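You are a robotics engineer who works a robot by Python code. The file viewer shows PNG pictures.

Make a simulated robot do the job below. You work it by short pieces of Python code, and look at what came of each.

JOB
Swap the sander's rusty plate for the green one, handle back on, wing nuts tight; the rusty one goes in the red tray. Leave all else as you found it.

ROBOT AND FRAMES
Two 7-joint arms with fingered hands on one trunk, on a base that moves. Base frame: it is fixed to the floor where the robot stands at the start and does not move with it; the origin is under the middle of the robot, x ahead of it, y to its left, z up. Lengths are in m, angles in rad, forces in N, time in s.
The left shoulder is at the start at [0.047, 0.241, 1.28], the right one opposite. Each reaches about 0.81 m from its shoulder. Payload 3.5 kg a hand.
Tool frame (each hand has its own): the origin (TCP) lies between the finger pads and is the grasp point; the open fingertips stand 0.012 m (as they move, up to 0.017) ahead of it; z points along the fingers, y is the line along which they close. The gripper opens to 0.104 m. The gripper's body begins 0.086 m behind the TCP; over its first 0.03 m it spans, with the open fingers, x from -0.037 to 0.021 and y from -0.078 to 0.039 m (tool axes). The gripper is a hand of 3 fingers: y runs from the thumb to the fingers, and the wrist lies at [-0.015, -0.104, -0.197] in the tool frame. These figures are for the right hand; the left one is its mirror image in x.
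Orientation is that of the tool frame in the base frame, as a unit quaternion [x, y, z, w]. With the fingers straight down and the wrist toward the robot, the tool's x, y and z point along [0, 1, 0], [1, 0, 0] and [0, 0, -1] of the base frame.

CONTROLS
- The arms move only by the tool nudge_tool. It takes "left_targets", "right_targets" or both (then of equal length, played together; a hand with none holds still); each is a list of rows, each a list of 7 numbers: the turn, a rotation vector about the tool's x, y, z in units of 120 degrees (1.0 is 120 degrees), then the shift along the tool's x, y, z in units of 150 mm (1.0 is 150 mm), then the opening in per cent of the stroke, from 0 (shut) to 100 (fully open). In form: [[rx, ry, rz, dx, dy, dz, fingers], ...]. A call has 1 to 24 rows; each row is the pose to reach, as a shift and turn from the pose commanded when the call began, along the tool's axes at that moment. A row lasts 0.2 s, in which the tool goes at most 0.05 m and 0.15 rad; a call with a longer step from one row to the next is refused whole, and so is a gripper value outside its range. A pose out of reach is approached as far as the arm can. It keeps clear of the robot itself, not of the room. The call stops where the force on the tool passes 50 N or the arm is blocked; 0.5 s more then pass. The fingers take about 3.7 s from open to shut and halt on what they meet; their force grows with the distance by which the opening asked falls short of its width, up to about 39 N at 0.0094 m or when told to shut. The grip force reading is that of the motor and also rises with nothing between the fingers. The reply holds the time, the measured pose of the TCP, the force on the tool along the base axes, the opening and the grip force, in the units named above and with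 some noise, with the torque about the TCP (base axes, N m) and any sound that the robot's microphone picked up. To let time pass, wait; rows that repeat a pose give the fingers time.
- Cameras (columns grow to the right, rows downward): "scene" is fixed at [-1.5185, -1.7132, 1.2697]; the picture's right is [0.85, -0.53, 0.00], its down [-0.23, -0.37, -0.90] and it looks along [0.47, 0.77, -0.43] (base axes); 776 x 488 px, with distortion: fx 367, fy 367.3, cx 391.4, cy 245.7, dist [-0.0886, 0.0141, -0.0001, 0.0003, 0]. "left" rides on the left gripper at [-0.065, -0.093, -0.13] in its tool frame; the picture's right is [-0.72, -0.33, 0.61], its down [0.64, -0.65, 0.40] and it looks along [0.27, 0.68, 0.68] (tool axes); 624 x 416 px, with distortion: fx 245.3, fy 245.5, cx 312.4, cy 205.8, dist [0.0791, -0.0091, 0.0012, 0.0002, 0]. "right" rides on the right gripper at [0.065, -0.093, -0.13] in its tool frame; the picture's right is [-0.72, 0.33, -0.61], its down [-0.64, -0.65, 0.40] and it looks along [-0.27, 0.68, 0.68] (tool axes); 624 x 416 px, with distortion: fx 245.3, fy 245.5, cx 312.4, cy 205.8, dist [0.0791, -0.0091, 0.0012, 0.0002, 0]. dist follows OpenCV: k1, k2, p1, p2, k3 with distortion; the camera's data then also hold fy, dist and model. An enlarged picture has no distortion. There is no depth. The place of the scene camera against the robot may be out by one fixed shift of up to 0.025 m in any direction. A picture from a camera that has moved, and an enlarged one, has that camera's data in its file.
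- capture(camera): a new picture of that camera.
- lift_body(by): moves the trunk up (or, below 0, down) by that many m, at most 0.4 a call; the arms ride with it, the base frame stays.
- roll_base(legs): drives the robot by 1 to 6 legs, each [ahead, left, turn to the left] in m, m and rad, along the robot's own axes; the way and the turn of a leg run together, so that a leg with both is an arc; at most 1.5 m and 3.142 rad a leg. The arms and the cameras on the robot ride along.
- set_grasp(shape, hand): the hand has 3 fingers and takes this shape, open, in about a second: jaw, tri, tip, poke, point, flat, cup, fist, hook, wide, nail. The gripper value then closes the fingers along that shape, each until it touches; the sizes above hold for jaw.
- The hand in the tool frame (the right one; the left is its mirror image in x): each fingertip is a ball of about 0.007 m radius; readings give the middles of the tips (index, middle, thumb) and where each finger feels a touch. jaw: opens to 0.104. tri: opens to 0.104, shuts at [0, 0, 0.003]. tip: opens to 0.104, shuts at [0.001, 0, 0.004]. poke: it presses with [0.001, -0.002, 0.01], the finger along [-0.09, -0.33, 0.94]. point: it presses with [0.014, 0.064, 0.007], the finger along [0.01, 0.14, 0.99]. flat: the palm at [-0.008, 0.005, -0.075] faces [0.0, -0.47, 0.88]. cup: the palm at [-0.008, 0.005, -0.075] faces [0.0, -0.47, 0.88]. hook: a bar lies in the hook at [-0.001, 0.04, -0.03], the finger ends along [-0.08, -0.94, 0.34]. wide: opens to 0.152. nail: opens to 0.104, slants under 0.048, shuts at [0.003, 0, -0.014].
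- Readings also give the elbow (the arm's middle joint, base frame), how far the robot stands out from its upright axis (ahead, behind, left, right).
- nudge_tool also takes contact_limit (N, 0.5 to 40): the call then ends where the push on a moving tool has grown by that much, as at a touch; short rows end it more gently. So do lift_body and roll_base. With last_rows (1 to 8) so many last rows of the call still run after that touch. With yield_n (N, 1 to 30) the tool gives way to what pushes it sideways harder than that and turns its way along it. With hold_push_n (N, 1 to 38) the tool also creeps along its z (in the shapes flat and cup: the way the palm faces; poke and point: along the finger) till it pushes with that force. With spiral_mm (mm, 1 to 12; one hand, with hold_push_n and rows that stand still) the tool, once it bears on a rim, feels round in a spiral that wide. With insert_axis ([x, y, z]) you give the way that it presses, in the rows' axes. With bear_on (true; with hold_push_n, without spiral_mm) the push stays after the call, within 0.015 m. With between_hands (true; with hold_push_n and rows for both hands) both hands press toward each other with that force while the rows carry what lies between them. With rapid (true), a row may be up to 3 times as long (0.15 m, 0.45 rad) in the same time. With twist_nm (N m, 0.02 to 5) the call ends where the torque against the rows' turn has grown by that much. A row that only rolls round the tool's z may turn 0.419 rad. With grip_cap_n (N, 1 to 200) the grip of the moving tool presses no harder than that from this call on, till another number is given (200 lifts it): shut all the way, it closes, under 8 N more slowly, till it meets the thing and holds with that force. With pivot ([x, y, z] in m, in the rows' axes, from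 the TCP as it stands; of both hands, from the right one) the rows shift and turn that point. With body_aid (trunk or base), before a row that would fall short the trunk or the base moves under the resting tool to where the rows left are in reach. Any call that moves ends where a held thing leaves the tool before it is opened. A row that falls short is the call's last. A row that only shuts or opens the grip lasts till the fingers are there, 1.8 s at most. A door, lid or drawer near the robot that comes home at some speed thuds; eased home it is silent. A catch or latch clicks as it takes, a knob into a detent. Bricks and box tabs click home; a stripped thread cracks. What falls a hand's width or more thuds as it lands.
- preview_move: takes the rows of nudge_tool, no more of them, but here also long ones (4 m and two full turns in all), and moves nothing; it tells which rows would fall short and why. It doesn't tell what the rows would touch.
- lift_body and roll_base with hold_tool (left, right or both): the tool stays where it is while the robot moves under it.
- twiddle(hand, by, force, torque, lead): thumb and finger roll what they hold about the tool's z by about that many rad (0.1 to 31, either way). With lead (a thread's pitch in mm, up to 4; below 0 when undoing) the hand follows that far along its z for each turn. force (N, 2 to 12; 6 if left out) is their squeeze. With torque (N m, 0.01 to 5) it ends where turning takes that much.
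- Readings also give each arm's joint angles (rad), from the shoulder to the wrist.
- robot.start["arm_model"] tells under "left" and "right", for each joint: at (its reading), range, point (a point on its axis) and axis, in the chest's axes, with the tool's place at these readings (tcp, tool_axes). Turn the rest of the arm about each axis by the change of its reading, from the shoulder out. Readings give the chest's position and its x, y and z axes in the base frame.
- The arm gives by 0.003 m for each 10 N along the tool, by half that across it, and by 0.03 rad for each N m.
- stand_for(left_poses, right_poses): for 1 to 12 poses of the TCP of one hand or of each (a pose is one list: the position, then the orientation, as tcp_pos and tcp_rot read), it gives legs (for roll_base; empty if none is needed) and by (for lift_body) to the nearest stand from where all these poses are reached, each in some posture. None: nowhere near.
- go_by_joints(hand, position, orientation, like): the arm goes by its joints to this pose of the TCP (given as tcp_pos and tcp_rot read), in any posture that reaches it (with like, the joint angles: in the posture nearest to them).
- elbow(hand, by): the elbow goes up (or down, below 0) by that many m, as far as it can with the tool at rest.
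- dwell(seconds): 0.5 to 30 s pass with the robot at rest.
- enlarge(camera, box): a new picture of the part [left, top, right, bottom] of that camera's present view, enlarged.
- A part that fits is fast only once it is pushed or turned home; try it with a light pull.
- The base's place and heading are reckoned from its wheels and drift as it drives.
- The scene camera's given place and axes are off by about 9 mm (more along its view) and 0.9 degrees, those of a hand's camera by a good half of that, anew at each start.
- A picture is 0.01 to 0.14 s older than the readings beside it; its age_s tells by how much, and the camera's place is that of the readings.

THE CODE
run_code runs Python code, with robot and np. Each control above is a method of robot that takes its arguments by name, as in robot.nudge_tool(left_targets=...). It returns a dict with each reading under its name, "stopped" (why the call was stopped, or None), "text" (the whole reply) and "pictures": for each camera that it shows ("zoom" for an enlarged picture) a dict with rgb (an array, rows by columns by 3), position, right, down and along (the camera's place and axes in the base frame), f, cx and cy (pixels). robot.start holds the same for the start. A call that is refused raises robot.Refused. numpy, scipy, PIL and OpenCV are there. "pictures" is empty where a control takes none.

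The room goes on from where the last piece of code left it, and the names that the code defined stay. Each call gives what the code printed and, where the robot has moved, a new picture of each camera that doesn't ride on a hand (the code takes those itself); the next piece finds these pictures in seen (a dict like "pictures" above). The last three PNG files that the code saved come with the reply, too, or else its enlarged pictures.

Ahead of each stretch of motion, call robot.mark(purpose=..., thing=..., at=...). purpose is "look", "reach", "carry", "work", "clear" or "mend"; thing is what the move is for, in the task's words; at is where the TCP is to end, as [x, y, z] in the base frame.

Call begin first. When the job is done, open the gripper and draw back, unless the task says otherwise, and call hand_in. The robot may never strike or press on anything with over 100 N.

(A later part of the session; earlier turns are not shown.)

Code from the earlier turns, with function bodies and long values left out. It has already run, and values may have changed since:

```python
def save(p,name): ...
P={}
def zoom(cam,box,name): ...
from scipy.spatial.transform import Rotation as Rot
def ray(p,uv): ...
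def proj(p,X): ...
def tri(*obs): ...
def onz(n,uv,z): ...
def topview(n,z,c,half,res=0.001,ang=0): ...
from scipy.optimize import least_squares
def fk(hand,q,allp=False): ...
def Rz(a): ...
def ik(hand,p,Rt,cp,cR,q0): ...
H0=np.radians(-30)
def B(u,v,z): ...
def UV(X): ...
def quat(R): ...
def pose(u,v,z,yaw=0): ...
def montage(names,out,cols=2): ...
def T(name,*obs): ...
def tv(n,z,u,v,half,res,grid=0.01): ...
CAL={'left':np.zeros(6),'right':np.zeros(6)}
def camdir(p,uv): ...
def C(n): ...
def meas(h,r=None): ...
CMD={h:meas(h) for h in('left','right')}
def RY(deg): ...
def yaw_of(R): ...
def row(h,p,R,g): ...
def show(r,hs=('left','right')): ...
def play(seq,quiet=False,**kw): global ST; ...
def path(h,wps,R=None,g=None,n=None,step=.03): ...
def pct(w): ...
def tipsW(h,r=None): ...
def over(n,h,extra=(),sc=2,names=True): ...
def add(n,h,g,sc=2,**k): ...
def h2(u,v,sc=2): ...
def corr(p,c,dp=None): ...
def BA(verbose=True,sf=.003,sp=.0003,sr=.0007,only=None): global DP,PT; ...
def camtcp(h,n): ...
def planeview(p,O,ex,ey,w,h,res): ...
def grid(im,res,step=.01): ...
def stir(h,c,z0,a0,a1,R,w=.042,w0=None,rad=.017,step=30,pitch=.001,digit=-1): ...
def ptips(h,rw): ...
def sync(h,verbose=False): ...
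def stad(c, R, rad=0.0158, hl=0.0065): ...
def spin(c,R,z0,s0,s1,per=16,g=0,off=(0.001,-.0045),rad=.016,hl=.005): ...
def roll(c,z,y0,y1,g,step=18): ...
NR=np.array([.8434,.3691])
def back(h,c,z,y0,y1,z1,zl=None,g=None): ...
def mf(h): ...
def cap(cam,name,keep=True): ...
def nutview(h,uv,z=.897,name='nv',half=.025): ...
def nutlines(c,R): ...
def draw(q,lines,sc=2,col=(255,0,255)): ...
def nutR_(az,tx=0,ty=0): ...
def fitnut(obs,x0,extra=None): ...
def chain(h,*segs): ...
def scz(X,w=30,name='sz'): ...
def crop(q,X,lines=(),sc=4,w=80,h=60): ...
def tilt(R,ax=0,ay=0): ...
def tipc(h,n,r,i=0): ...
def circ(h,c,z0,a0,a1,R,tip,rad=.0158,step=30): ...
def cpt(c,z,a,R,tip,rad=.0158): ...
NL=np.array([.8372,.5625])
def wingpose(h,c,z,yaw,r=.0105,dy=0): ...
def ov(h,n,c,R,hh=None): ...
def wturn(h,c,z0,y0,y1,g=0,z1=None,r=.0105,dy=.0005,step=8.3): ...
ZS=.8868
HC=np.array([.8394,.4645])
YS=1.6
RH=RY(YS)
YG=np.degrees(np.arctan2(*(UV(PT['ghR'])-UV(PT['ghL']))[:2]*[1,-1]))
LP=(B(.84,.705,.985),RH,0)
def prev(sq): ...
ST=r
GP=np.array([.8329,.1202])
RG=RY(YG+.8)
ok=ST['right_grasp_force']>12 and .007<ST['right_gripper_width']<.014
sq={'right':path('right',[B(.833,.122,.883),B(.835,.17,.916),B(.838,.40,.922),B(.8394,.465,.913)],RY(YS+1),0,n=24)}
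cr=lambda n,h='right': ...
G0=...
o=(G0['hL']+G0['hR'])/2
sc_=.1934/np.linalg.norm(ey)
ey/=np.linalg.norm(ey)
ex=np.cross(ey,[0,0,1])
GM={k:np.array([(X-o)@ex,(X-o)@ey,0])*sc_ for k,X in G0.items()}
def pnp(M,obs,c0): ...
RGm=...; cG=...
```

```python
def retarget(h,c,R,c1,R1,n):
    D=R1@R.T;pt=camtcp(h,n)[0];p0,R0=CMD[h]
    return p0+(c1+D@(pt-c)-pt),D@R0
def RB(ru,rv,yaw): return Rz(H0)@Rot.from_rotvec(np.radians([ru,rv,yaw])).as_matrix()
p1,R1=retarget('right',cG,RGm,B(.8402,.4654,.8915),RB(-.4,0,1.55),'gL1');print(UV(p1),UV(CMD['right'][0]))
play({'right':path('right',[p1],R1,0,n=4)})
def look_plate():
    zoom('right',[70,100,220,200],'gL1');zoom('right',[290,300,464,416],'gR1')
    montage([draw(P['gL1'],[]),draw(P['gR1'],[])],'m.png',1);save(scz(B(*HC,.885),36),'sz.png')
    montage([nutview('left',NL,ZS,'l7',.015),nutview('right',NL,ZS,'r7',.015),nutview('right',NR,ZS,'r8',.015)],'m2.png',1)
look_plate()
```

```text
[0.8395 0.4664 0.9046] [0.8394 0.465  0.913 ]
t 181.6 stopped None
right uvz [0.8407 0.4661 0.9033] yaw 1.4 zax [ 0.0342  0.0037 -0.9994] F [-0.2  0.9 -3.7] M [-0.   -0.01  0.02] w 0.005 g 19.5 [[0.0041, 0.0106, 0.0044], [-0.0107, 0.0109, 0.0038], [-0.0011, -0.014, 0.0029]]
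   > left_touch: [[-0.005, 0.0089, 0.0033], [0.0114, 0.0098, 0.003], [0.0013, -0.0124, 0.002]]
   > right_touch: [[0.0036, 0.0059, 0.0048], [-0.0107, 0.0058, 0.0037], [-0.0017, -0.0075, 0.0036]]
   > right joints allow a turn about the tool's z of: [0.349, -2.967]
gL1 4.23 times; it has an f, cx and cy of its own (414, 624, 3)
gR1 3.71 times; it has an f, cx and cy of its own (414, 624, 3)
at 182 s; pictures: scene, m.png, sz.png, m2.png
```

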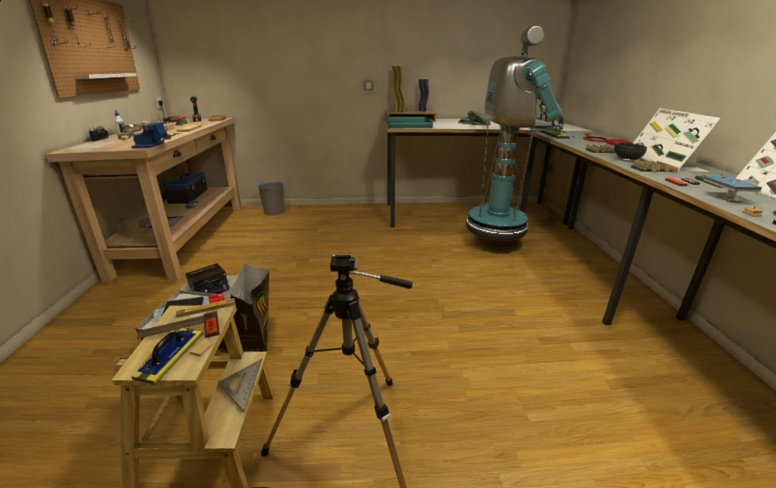

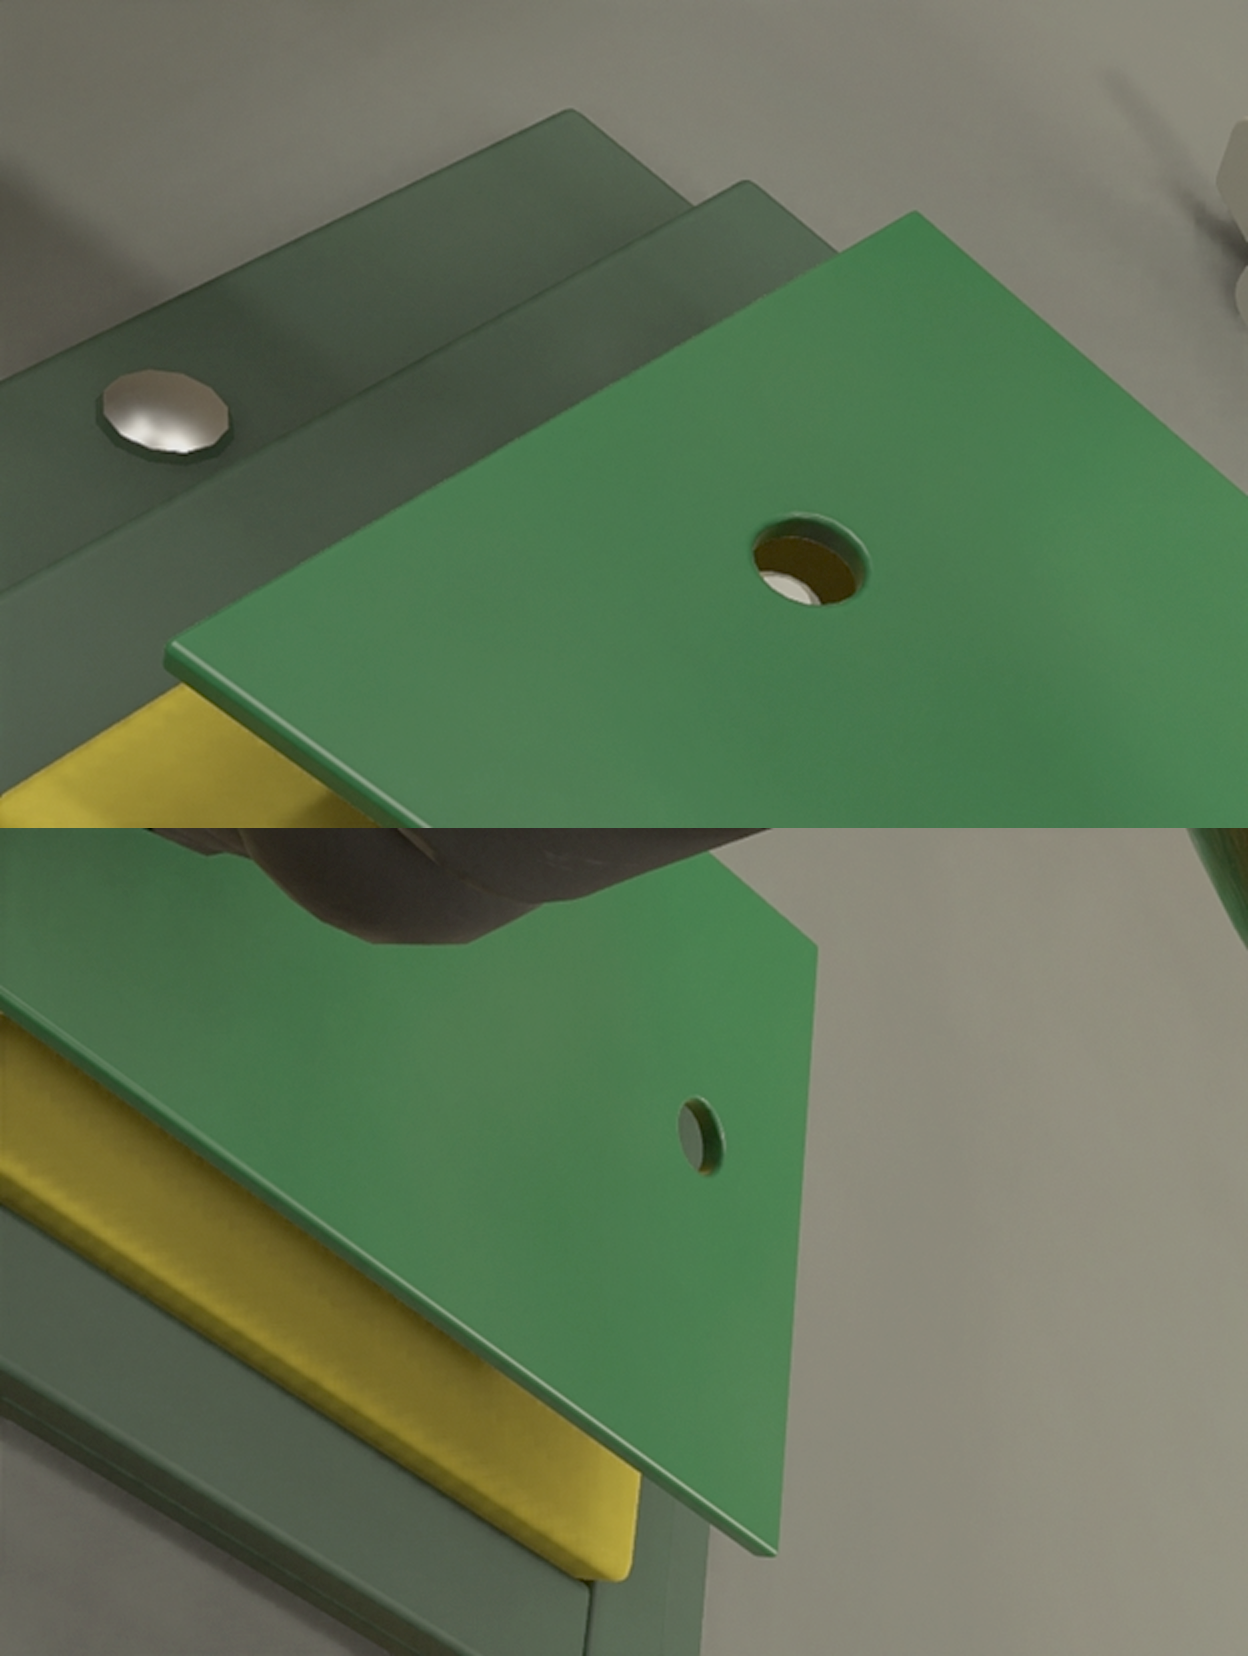

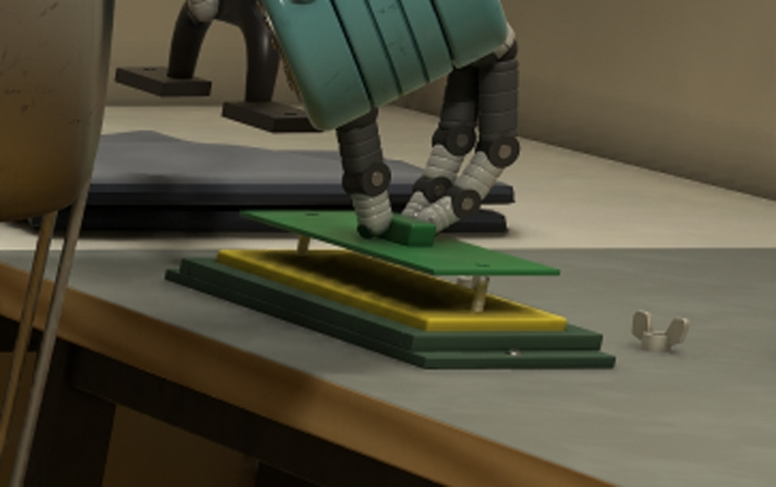

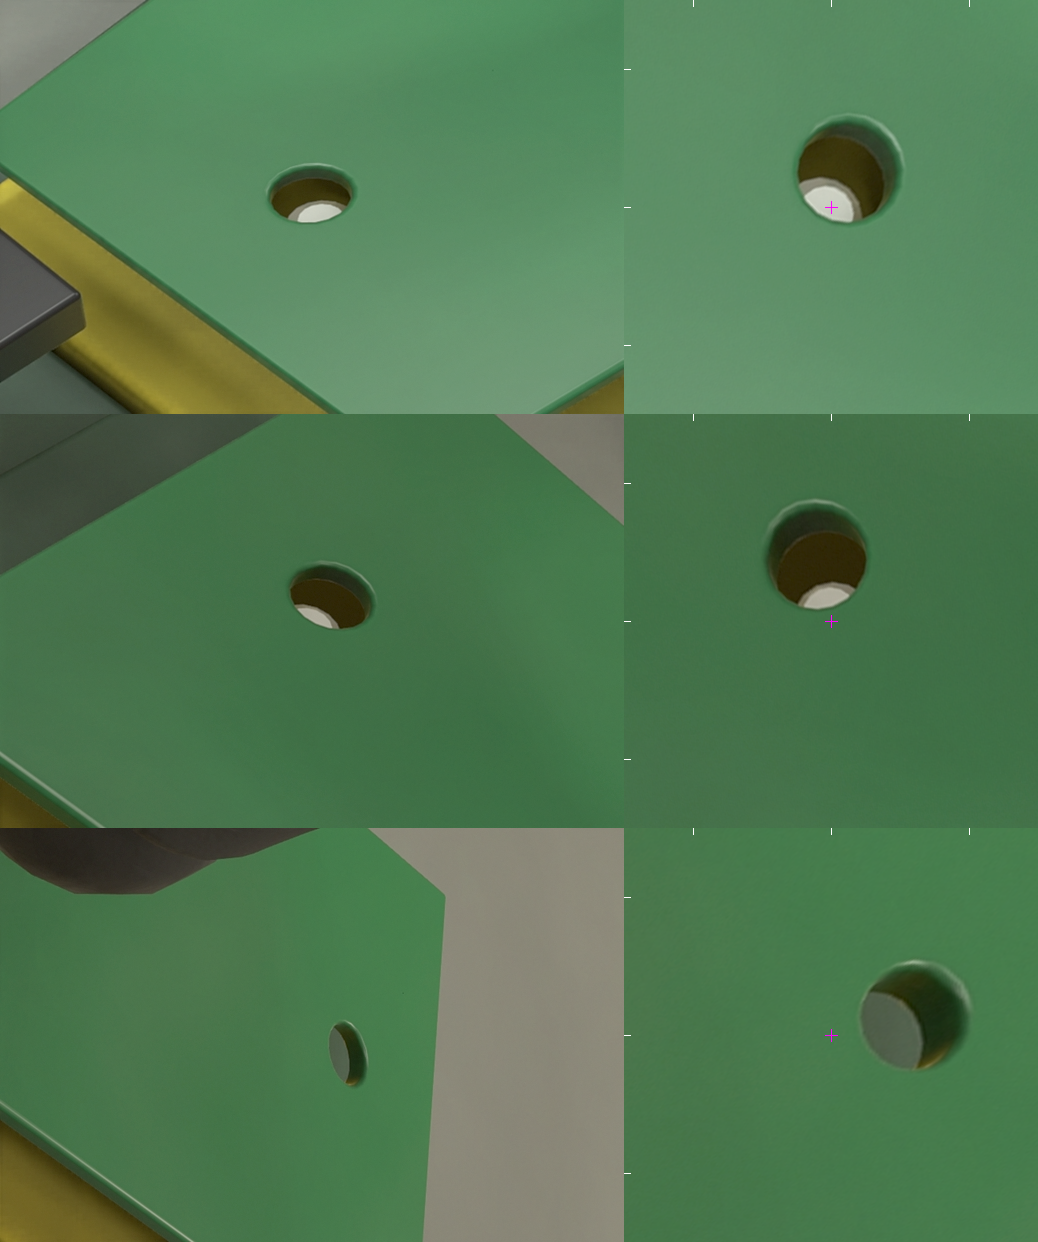

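```python
cG,RGm=pnp(GM,[('FL',cr('gL1'),h2(916,210)),('NL',cr('gL1'),h2(170,641)),('hL',cr('gL1'),h2(811,559)),('FR',cr('gR1'),h2(818,119)),('NR',cr('gR1'),h2(777,725)),('hR',cr('gR1'),h2(702,308))],B(.84,.465,.9))
print('cam tcp',UV(camtcp('right','gL1')[0]))
print('rivL',UV(onz(cr('gL1'),h2(166,411),PT['rivL'][2])),'fixFL',UV(onz(cr('gL1'),h2(572,108),PT['fixFL'][2])))
print('yellow NR',UV(onz(cr('gR1'),h2(630,750),.8695)),'r11',UV(onz(cr('r11'),(371.5,401),.8695)))
```

```text
pnp c [0.84   0.4659 0.8916] rot deg [-0.34 -0.05  0.52] res mm [0.03 0.03 0.03 0.21 0.07 0.19] holes [0.8391 0.5626 0.891 ] [0.8409 0.3692 0.8922]
cam tcp [0.8416 0.4669 0.9032]
rivL [0.836  0.6063 0.8573] fixFL [0.8837 0.6154 0.8557]
yellow NR [0.8086 0.3462 0.8695] r11 [0.8088 0.3466 0.8695]
at 182 s; pictures: none, as the robot has not moved
```

```python
p1,R1=retarget('right',cG,RGm,B(.8402,.4657,.8896),RB(-.3,0,1.5),'gL1');print(UV(p1),UV(CMD['right'][0]))
play({'right':path('right',[p1],R1,0,n=4)})
look_plate()
```

```text
[0.8397 0.4663 0.9025] [0.8395 0.4664 0.9046]
t 182.7 stopped None
right uvz [0.8391 0.4669 0.9019] yaw 2.4 zax [ 0.0369  0.0048 -0.9993] F [-0.   0.4 -4. ] M [-0.04  0.02 -0.02] w 0.005 g 19.5 [[0.0041, 0.0106, 0.0044], [-0.0107, 0.0109, 0.0038], [-0.0011, -0.014, 0.0029]]
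   > left_touch: [[-0.0051, 0.0088, 0.003], [0.0106, 0.0099, 0.0037], [-0.0007, -0.0115, 0.0021]]
   > right_touch: [[0.0037, 0.006, 0.0046], [-0.0102, 0.0064, 0.0028], [-0.0014, -0.009, 0.0033]]
   > right joints allow a turn about the tool's z of: [0.524, -2.967]
gL1 4.23 times; it has an f, cx and cy of its own (414, 624, 3)
gR1 3.71 times; it has an f, cx and cy of its own (414, 624, 3)
at 183 s; pictures: scene, m.png, sz.png, m2.png
```

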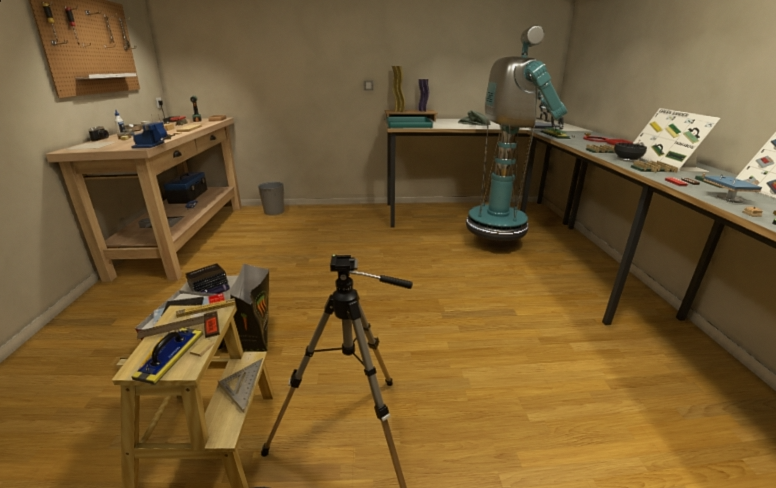

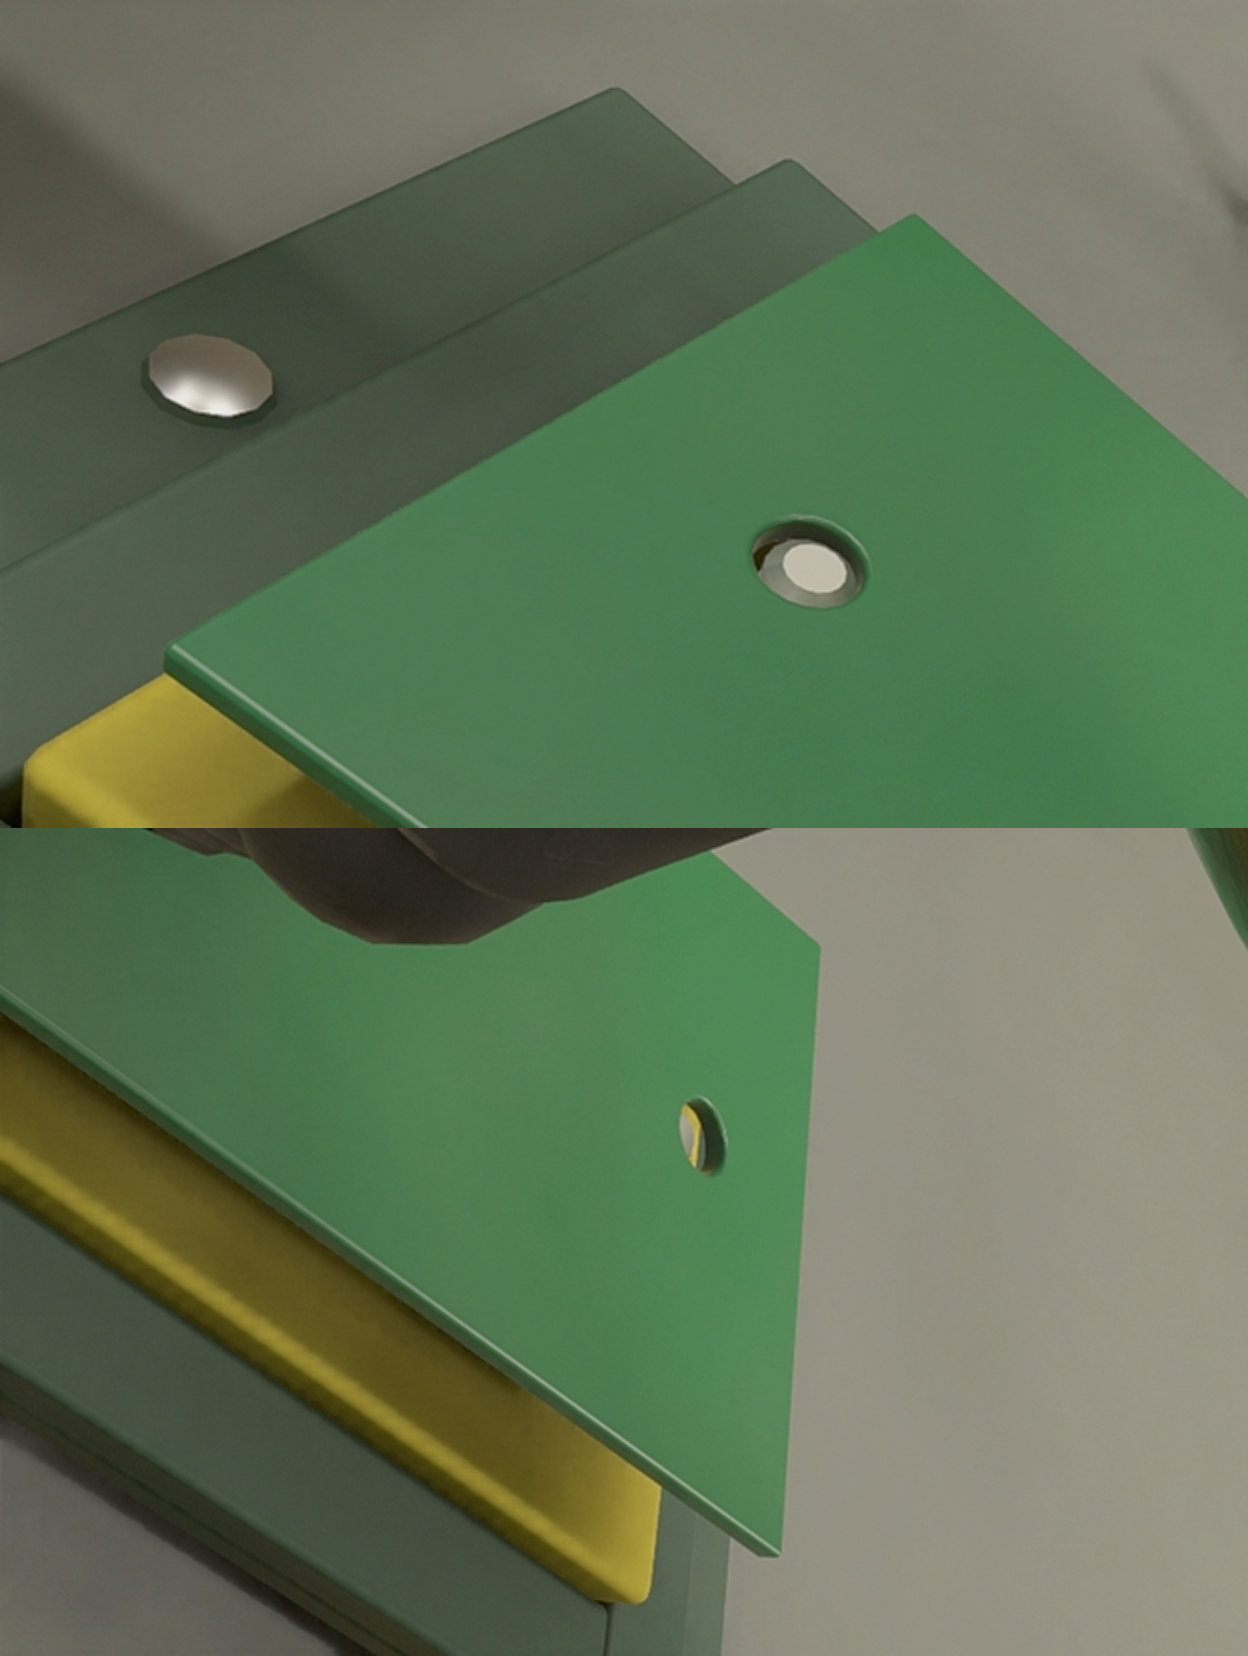

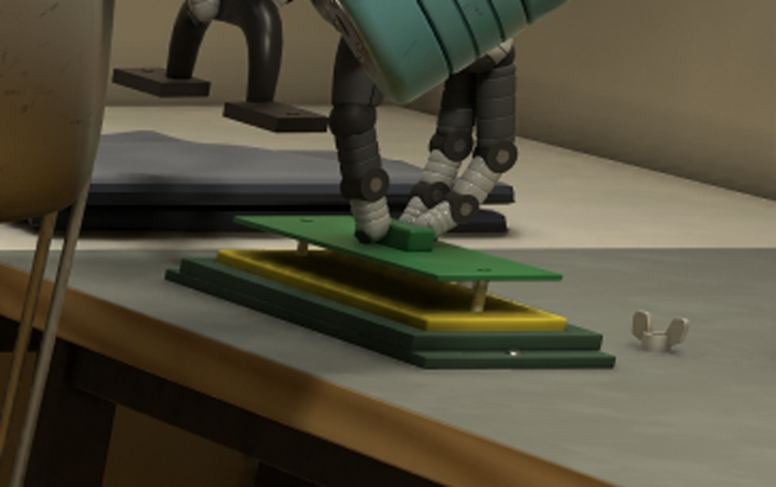

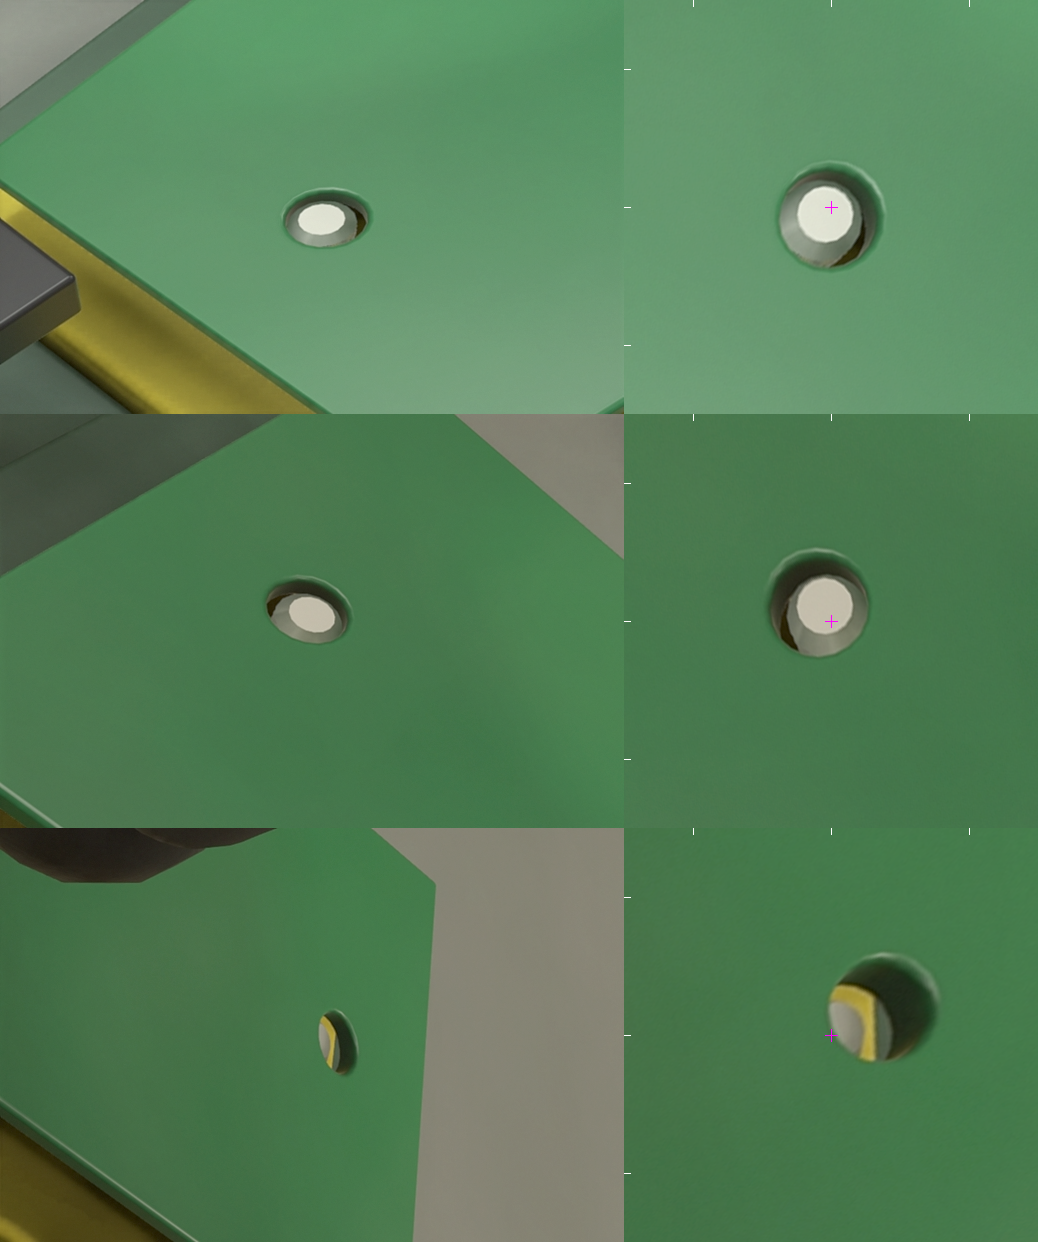

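```python
p0,R0=CMD['right']
play({'right':[(p0+B(.0005,0,-dz),R0,0) for dz in (.0015,.003,.005,.007,.009,.011,.013,.0145,.016,.017,.018,.019)]},contact_limit=6)
montage([nutview('left',NL,ZS,'l7'),nutview('right',NL,ZS,'r7'),nutview('right',NR,ZS,'r8')],'m2.png',1);save(scz(B(*HC,.885),36),'sz.png')
```

```text
t 185.3 stopped None
right uvz [0.8402 0.4669 0.8863] yaw 2.7 zax [ 0.0351  0.0059 -0.9994] F [0.4 0.8 1.4] M [0.01 0.04 0.  ] w 0.0051 g 19.7 [[0.0041, 0.0106, 0.0044], [-0.0107, 0.0109, 0.0038], [-0.0011, -0.014, 0.0029]]
   > left_touch: [[-0.0054, 0.0087, 0.0027], [0.0099, 0.0086, 0.0031], [-0.0001, -0.0116, 0.003]]
   > right_touch: [[0.0043, 0.0057, 0.0043], [-0.0114, 0.0059, 0.003], [-0.001, -0.0097, 0.0038]]
   > right joints allow a turn about the tool's z of: [0.524, -2.793]
at 185 s; pictures: scene, m2.png, sz.png
```

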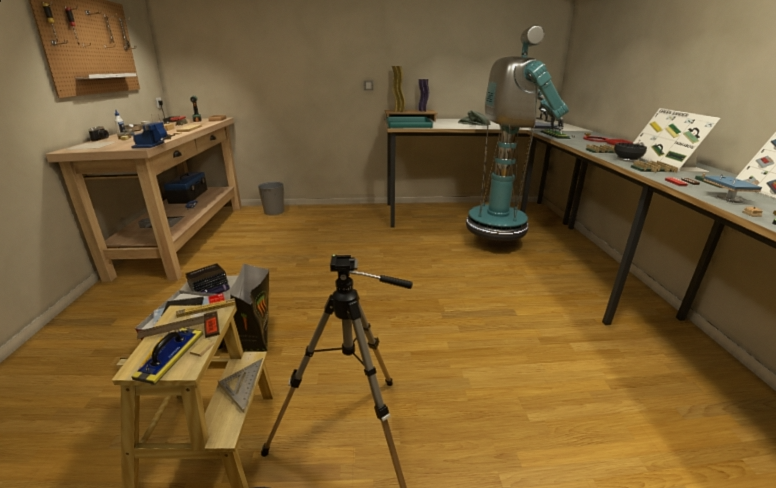

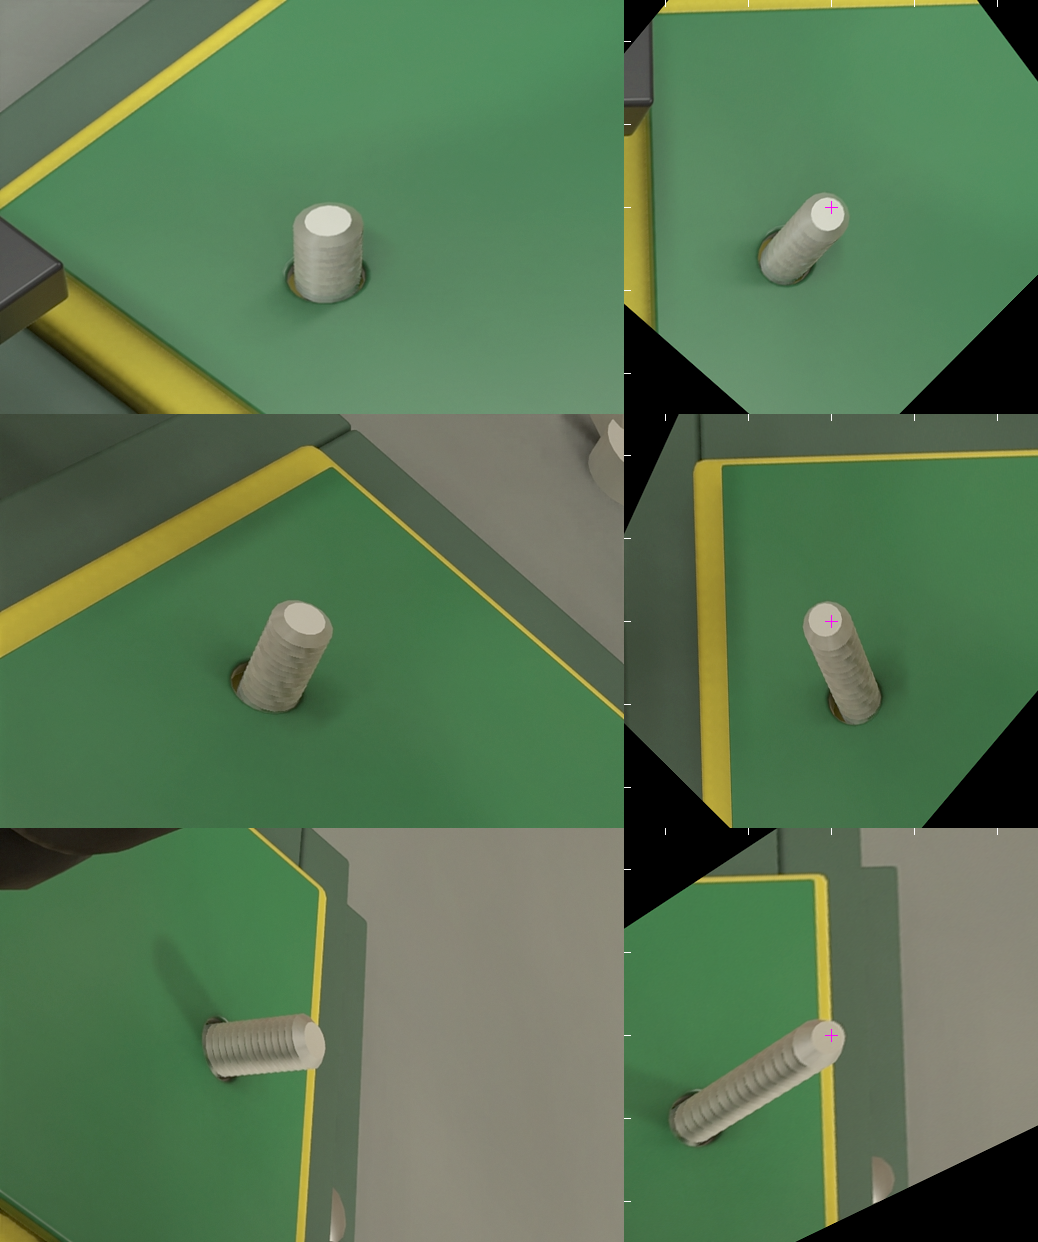

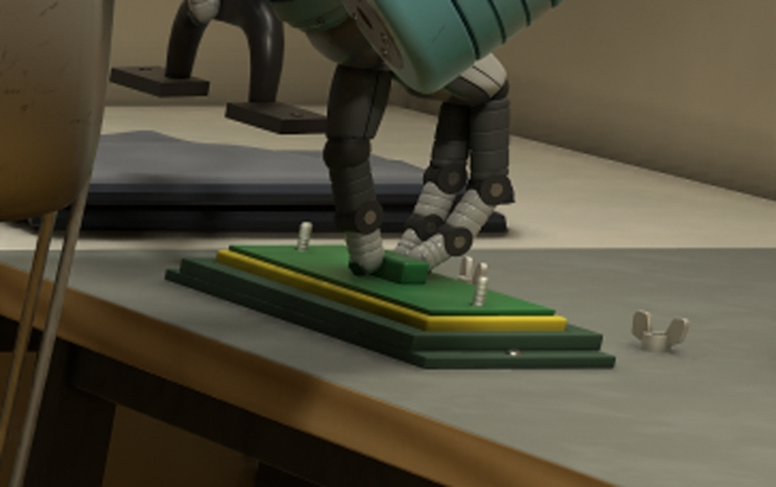

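```python
p0,R0=CMD['right'];g=pct(.028);RW=B(.915,.305,.94)
robot.mark(purpose='clear',thing='green plate',at=RW.tolist())
play({'right':[(p0+[0,0,.001],R0,g),(p0+[0,0,.002],R0,g),(p0+[0,0,.004],R0,g),(p0+[0,0,.012],R0,g),(p0+B(0,-.003,.026),R0,g)]},quiet=True)
robot.mark(purpose='carry',thing='handle',at=B(*HC,.930).tolist())
rs=path('right',[B(.86,.42,.936),RW],RY(20),g,n=10);ls=path('left',[B(.84,.54,.978),B(*HC,.957)],RH,0,n=14)
sq={'right':rs+[rs[-1]]*6,'left':[LP]*2+ls};prev(sq);play(sq)
def look_handle():
    zoom('left',[375,135,555,255],'hR');zoom('left',[215,290,365,390],'hL')
    montage([draw(P['hR'],[]),draw(P['hL'],[])],'m.png',1);save(scz(B(*HC,.90),36),'sz.png')
    montage([nutview('right',NR,.895,'r8',.04)],'m2.png',1)
look_handle()
```

```text
['every row is in reach']
t 192.0 stopped None
right uvz [0.9167 0.3046 0.9411] yaw 19.9 zax [ 0.0012 -0.0026 -1.    ] F [ 0.4  0.6 -0.2] M [-0.02 -0.01 -0.02] w 0.0283 g 0.1 [[0.006, 0.0207, 0.0045], [-0.0107, 0.0209, 0.0038], [-0.0003, -0.022, 0.0025]]
left uvz [0.84   0.4634 0.958 ] yaw 1.8 zax [ 0.0045 -0.0002 -1.    ] F [ 0.2 -0.5 -1. ] M [-0.03 -0.01  0.01] w 0.0153 g 16.2 [[-0.0047, 0.0133, 0.0038], [0.0097, 0.0147, 0.0042], [-0.0015, -0.017, 0.0029]]
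   > left_touch: [[-0.0049, 0.0094, 0.0032], [0.0098, 0.0086, 0.0028], [-0.0008, -0.0123, 0.0018]]
   > left joints allow a turn about the tool's z of: [4.538, -0.349]
   > right joints allow a turn about the tool's z of: [2.269, -3.491]
hR 3.49 times; it has an f, cx and cy of its own (414, 624, 3)
hL 4.24 times; it has an f, cx and cy of its own (414, 624, 3)
at 192 s; pictures: scene, m.png, sz.png, m2.png
```

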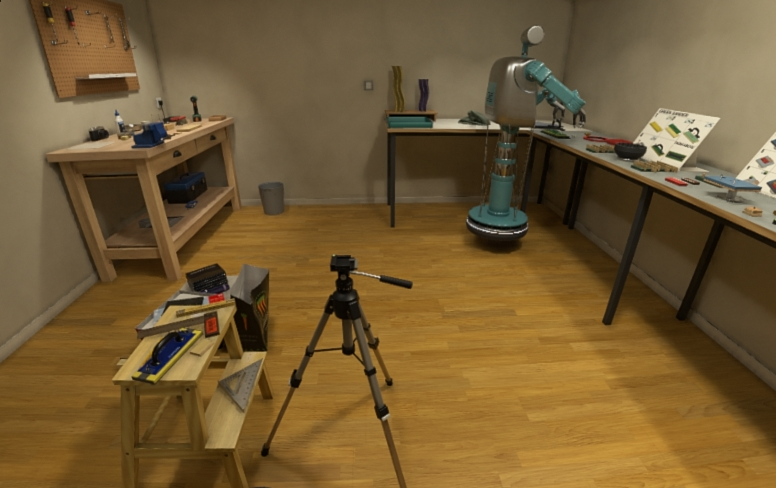

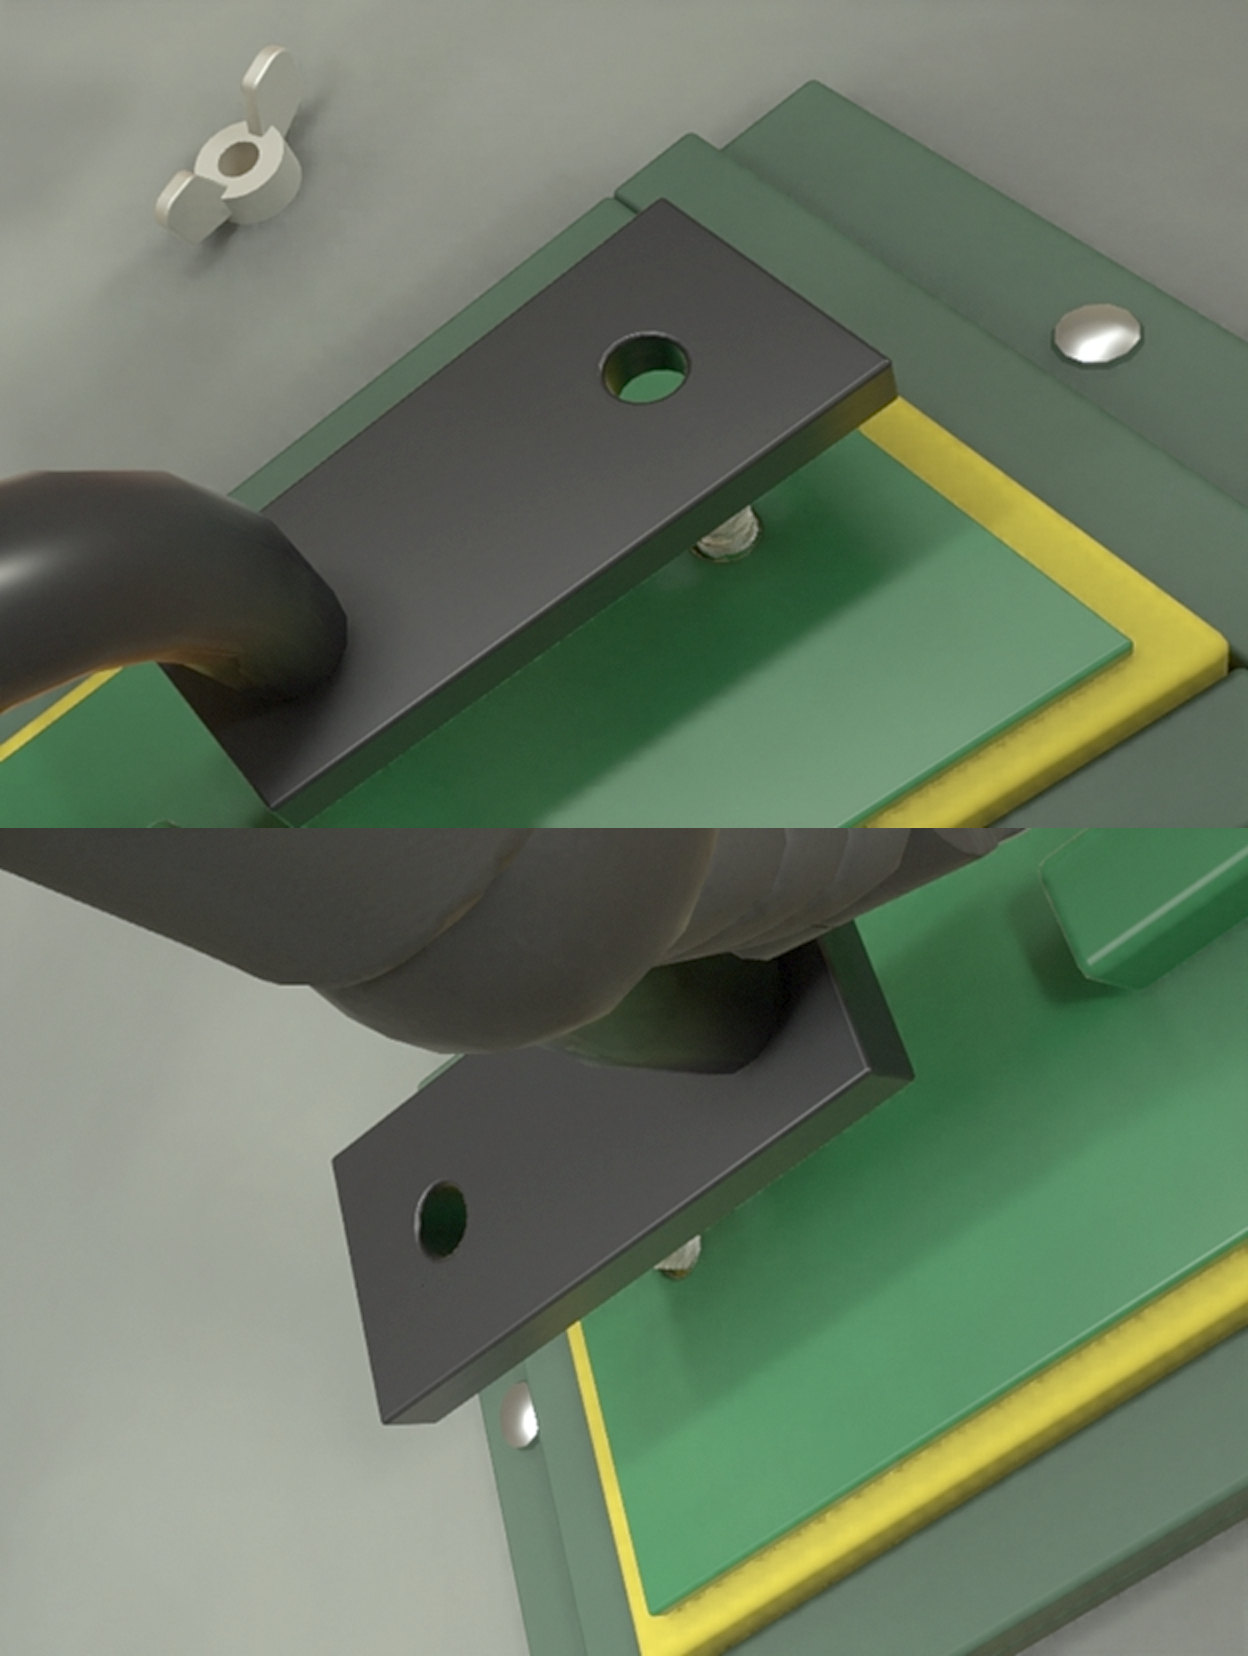

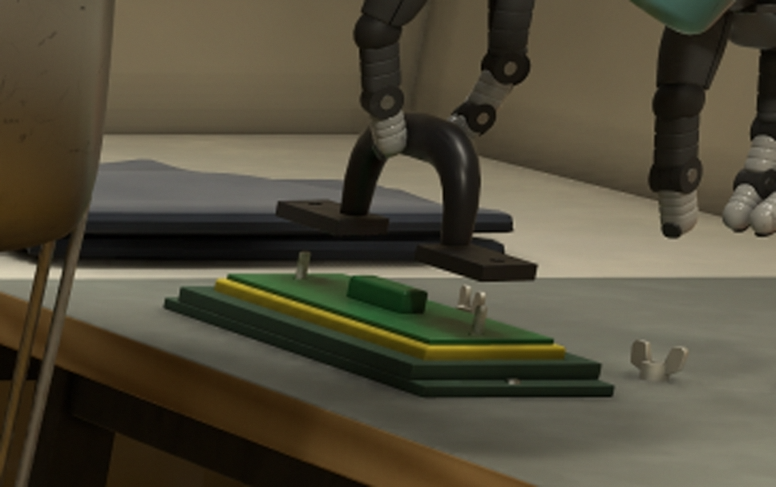

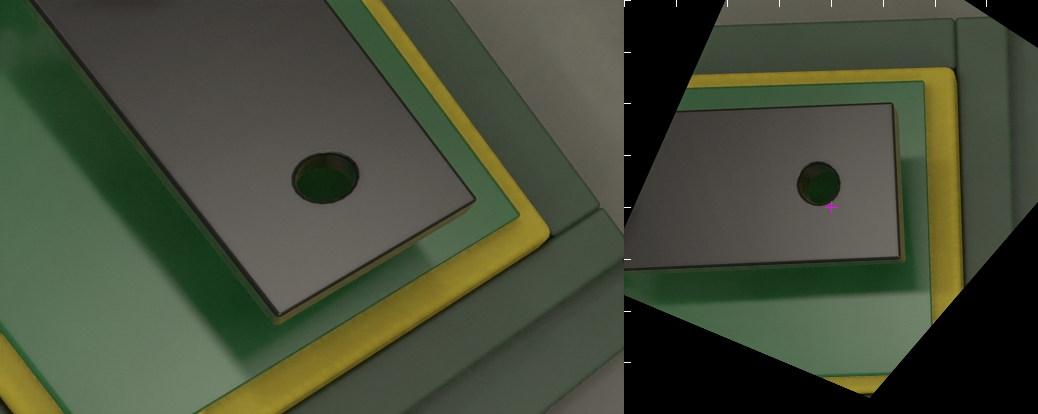

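```python
cl=lambda n:cr(n,'left')
w_,lo,li=.0138,.1104,.0425
HM={'hL':np.array([0,.0967,0]),'hR':np.array([0,-.0967,0]),'RoF':np.array([w_,-lo,0]),'RoN':np.array([-w_,-lo,0]),'RiN':np.array([-w_,-li,0]),'LoF':np.array([w_,lo,0]),'LoN':np.array([-w_,lo,0]),'LiN':np.array([-w_,li,0]),
 'RoNb':np.array([-w_,-lo,-.008]),'LoNb':np.array([-w_,lo,-.008]),'LiNb':np.array([-w_,li,-.008])}
def hobs(R_,L_): return [(k,cl('hR'),h2(*v)) for k,v in R_.items()]+[(k,cl('hL'),h2(v[0],v[1]-828)) for k,v in L_.items()]
cH,RHm=pnp(HM,hobs(dict(hR=(645,368),RoF=(661,198),RoN=(890,360),RiN=(271,807),RoNb=(898,398)),dict(hL=(441,1220),LoF=(332,1160),LoN=(383,1423),LiN=(868,1069),LoNb=(436,1422),LiNb=(915,1077))),B(.84,.465,.9))
print('cam tcp',UV(camtcp('left','hR')[0]))
T('hole two cams',(cl('hR'),h2(645,368)),(P['r8c'],(325,178)))
print('stud bases',UV(onz(cl('hR'),h2(727,533),.8727)),UV(onz(cl('hL'),h2(680,422),.8727)))
for k,n,uv in [('rivR','hR',(1098,335)),('fixFR','hR',(814,80)),('rivL','hL',(520,1416-828)),('rustNR','hR',(1133,643)),('rustNL','hL',(651,785))]: print(k,UV(onz(cl(n),h2(*uv),PT[k][2])),UV(PT[k]))
print('right nut',UV(onz(cl('hR'),h2(238,158),.8585)))
```

```text
pnp c [0.8405 0.4652 0.9103] rot deg [ 0.94 -0.87  2.49] res mm [0.13 0.12 0.03 0.36 0.09 0.15 0.26 0.22 0.25 0.19 0.23] holes [0.8363 0.5618 0.9119] [0.8448 0.3686 0.9088]
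cam tcp [0.8407 0.4636 0.9571]
hole two cams [0.845  0.3685 0.9083] [0.0001, 0.0001]
stud bases [0.842  0.3692 0.8727] [0.8358 0.5636 0.8727]
rivR [0.844  0.3259 0.8573] [0.8445 0.3263 0.8573]
fixFR [0.8926 0.3197 0.8557] [0.8927 0.3203 0.8557]
rivL [0.8354 0.6073 0.8573] [0.8353 0.6066 0.8573]
rustNR [0.811  0.3516 0.8727] [0.8121 0.3518 0.8727]
rustNL [0.8044 0.5793 0.8728] [0.8047 0.5783 0.8728]
right nut [0.9415 0.3758 0.8585]
at 192 s; pictures: none, as the robot has not moved
```

```python
p1,R1=retarget('left',cH,RHm,B(.8385,.466,.8972),RB(.3,0,1.75),'hR');print(UV(p1),UV(CMD['left'][0]))
play({'left':path('left',[p1],R1,0,n=5)})
def look_handle():
    zoom('left',[375,135,555,255],'hR');zoom('left',[215,290,365,390],'hL')
    montage([draw(P['hR'],[]),draw(P['hL'],[])],'m.png',1);save(scz(B(*HC,.90),36),'sz.png')
    montage([nutview('right',NR,ZS,'r8',.02),nutview('left',NR,ZS,'l8',.02)],'m2.png',1)
look_handle()
```

```text
[0.838  0.4658 0.9439] [0.8394 0.4645 0.957 ]
t 193.5 stopped None
left uvz [0.8392 0.4655 0.944 ] yaw 1.3 zax [-0.0049 -0.0087 -0.9999] F [1.  0.  0.1] M [ 0.02  0.01 -0.01] w 0.0152 g 16.1 [[-0.0047, 0.0133, 0.0038], [0.0112, 0.0135, 0.0045], [-0.0015, -0.017, 0.0029]]
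   > left_touch: [[-0.0053, 0.0086, 0.003], [0.0097, 0.0089, 0.003], [0.0, -0.0128, 0.0024]]
   > left joints allow a turn about the tool's z of: [4.363, -0.524]
hR 3.49 times; it has an f, cx and cy of its own (414, 624, 3)
hL 4.24 times; it has an f, cx and cy of its own (414, 624, 3)
at 194 s; pictures: scene, m.png, sz.png, m2.png
```

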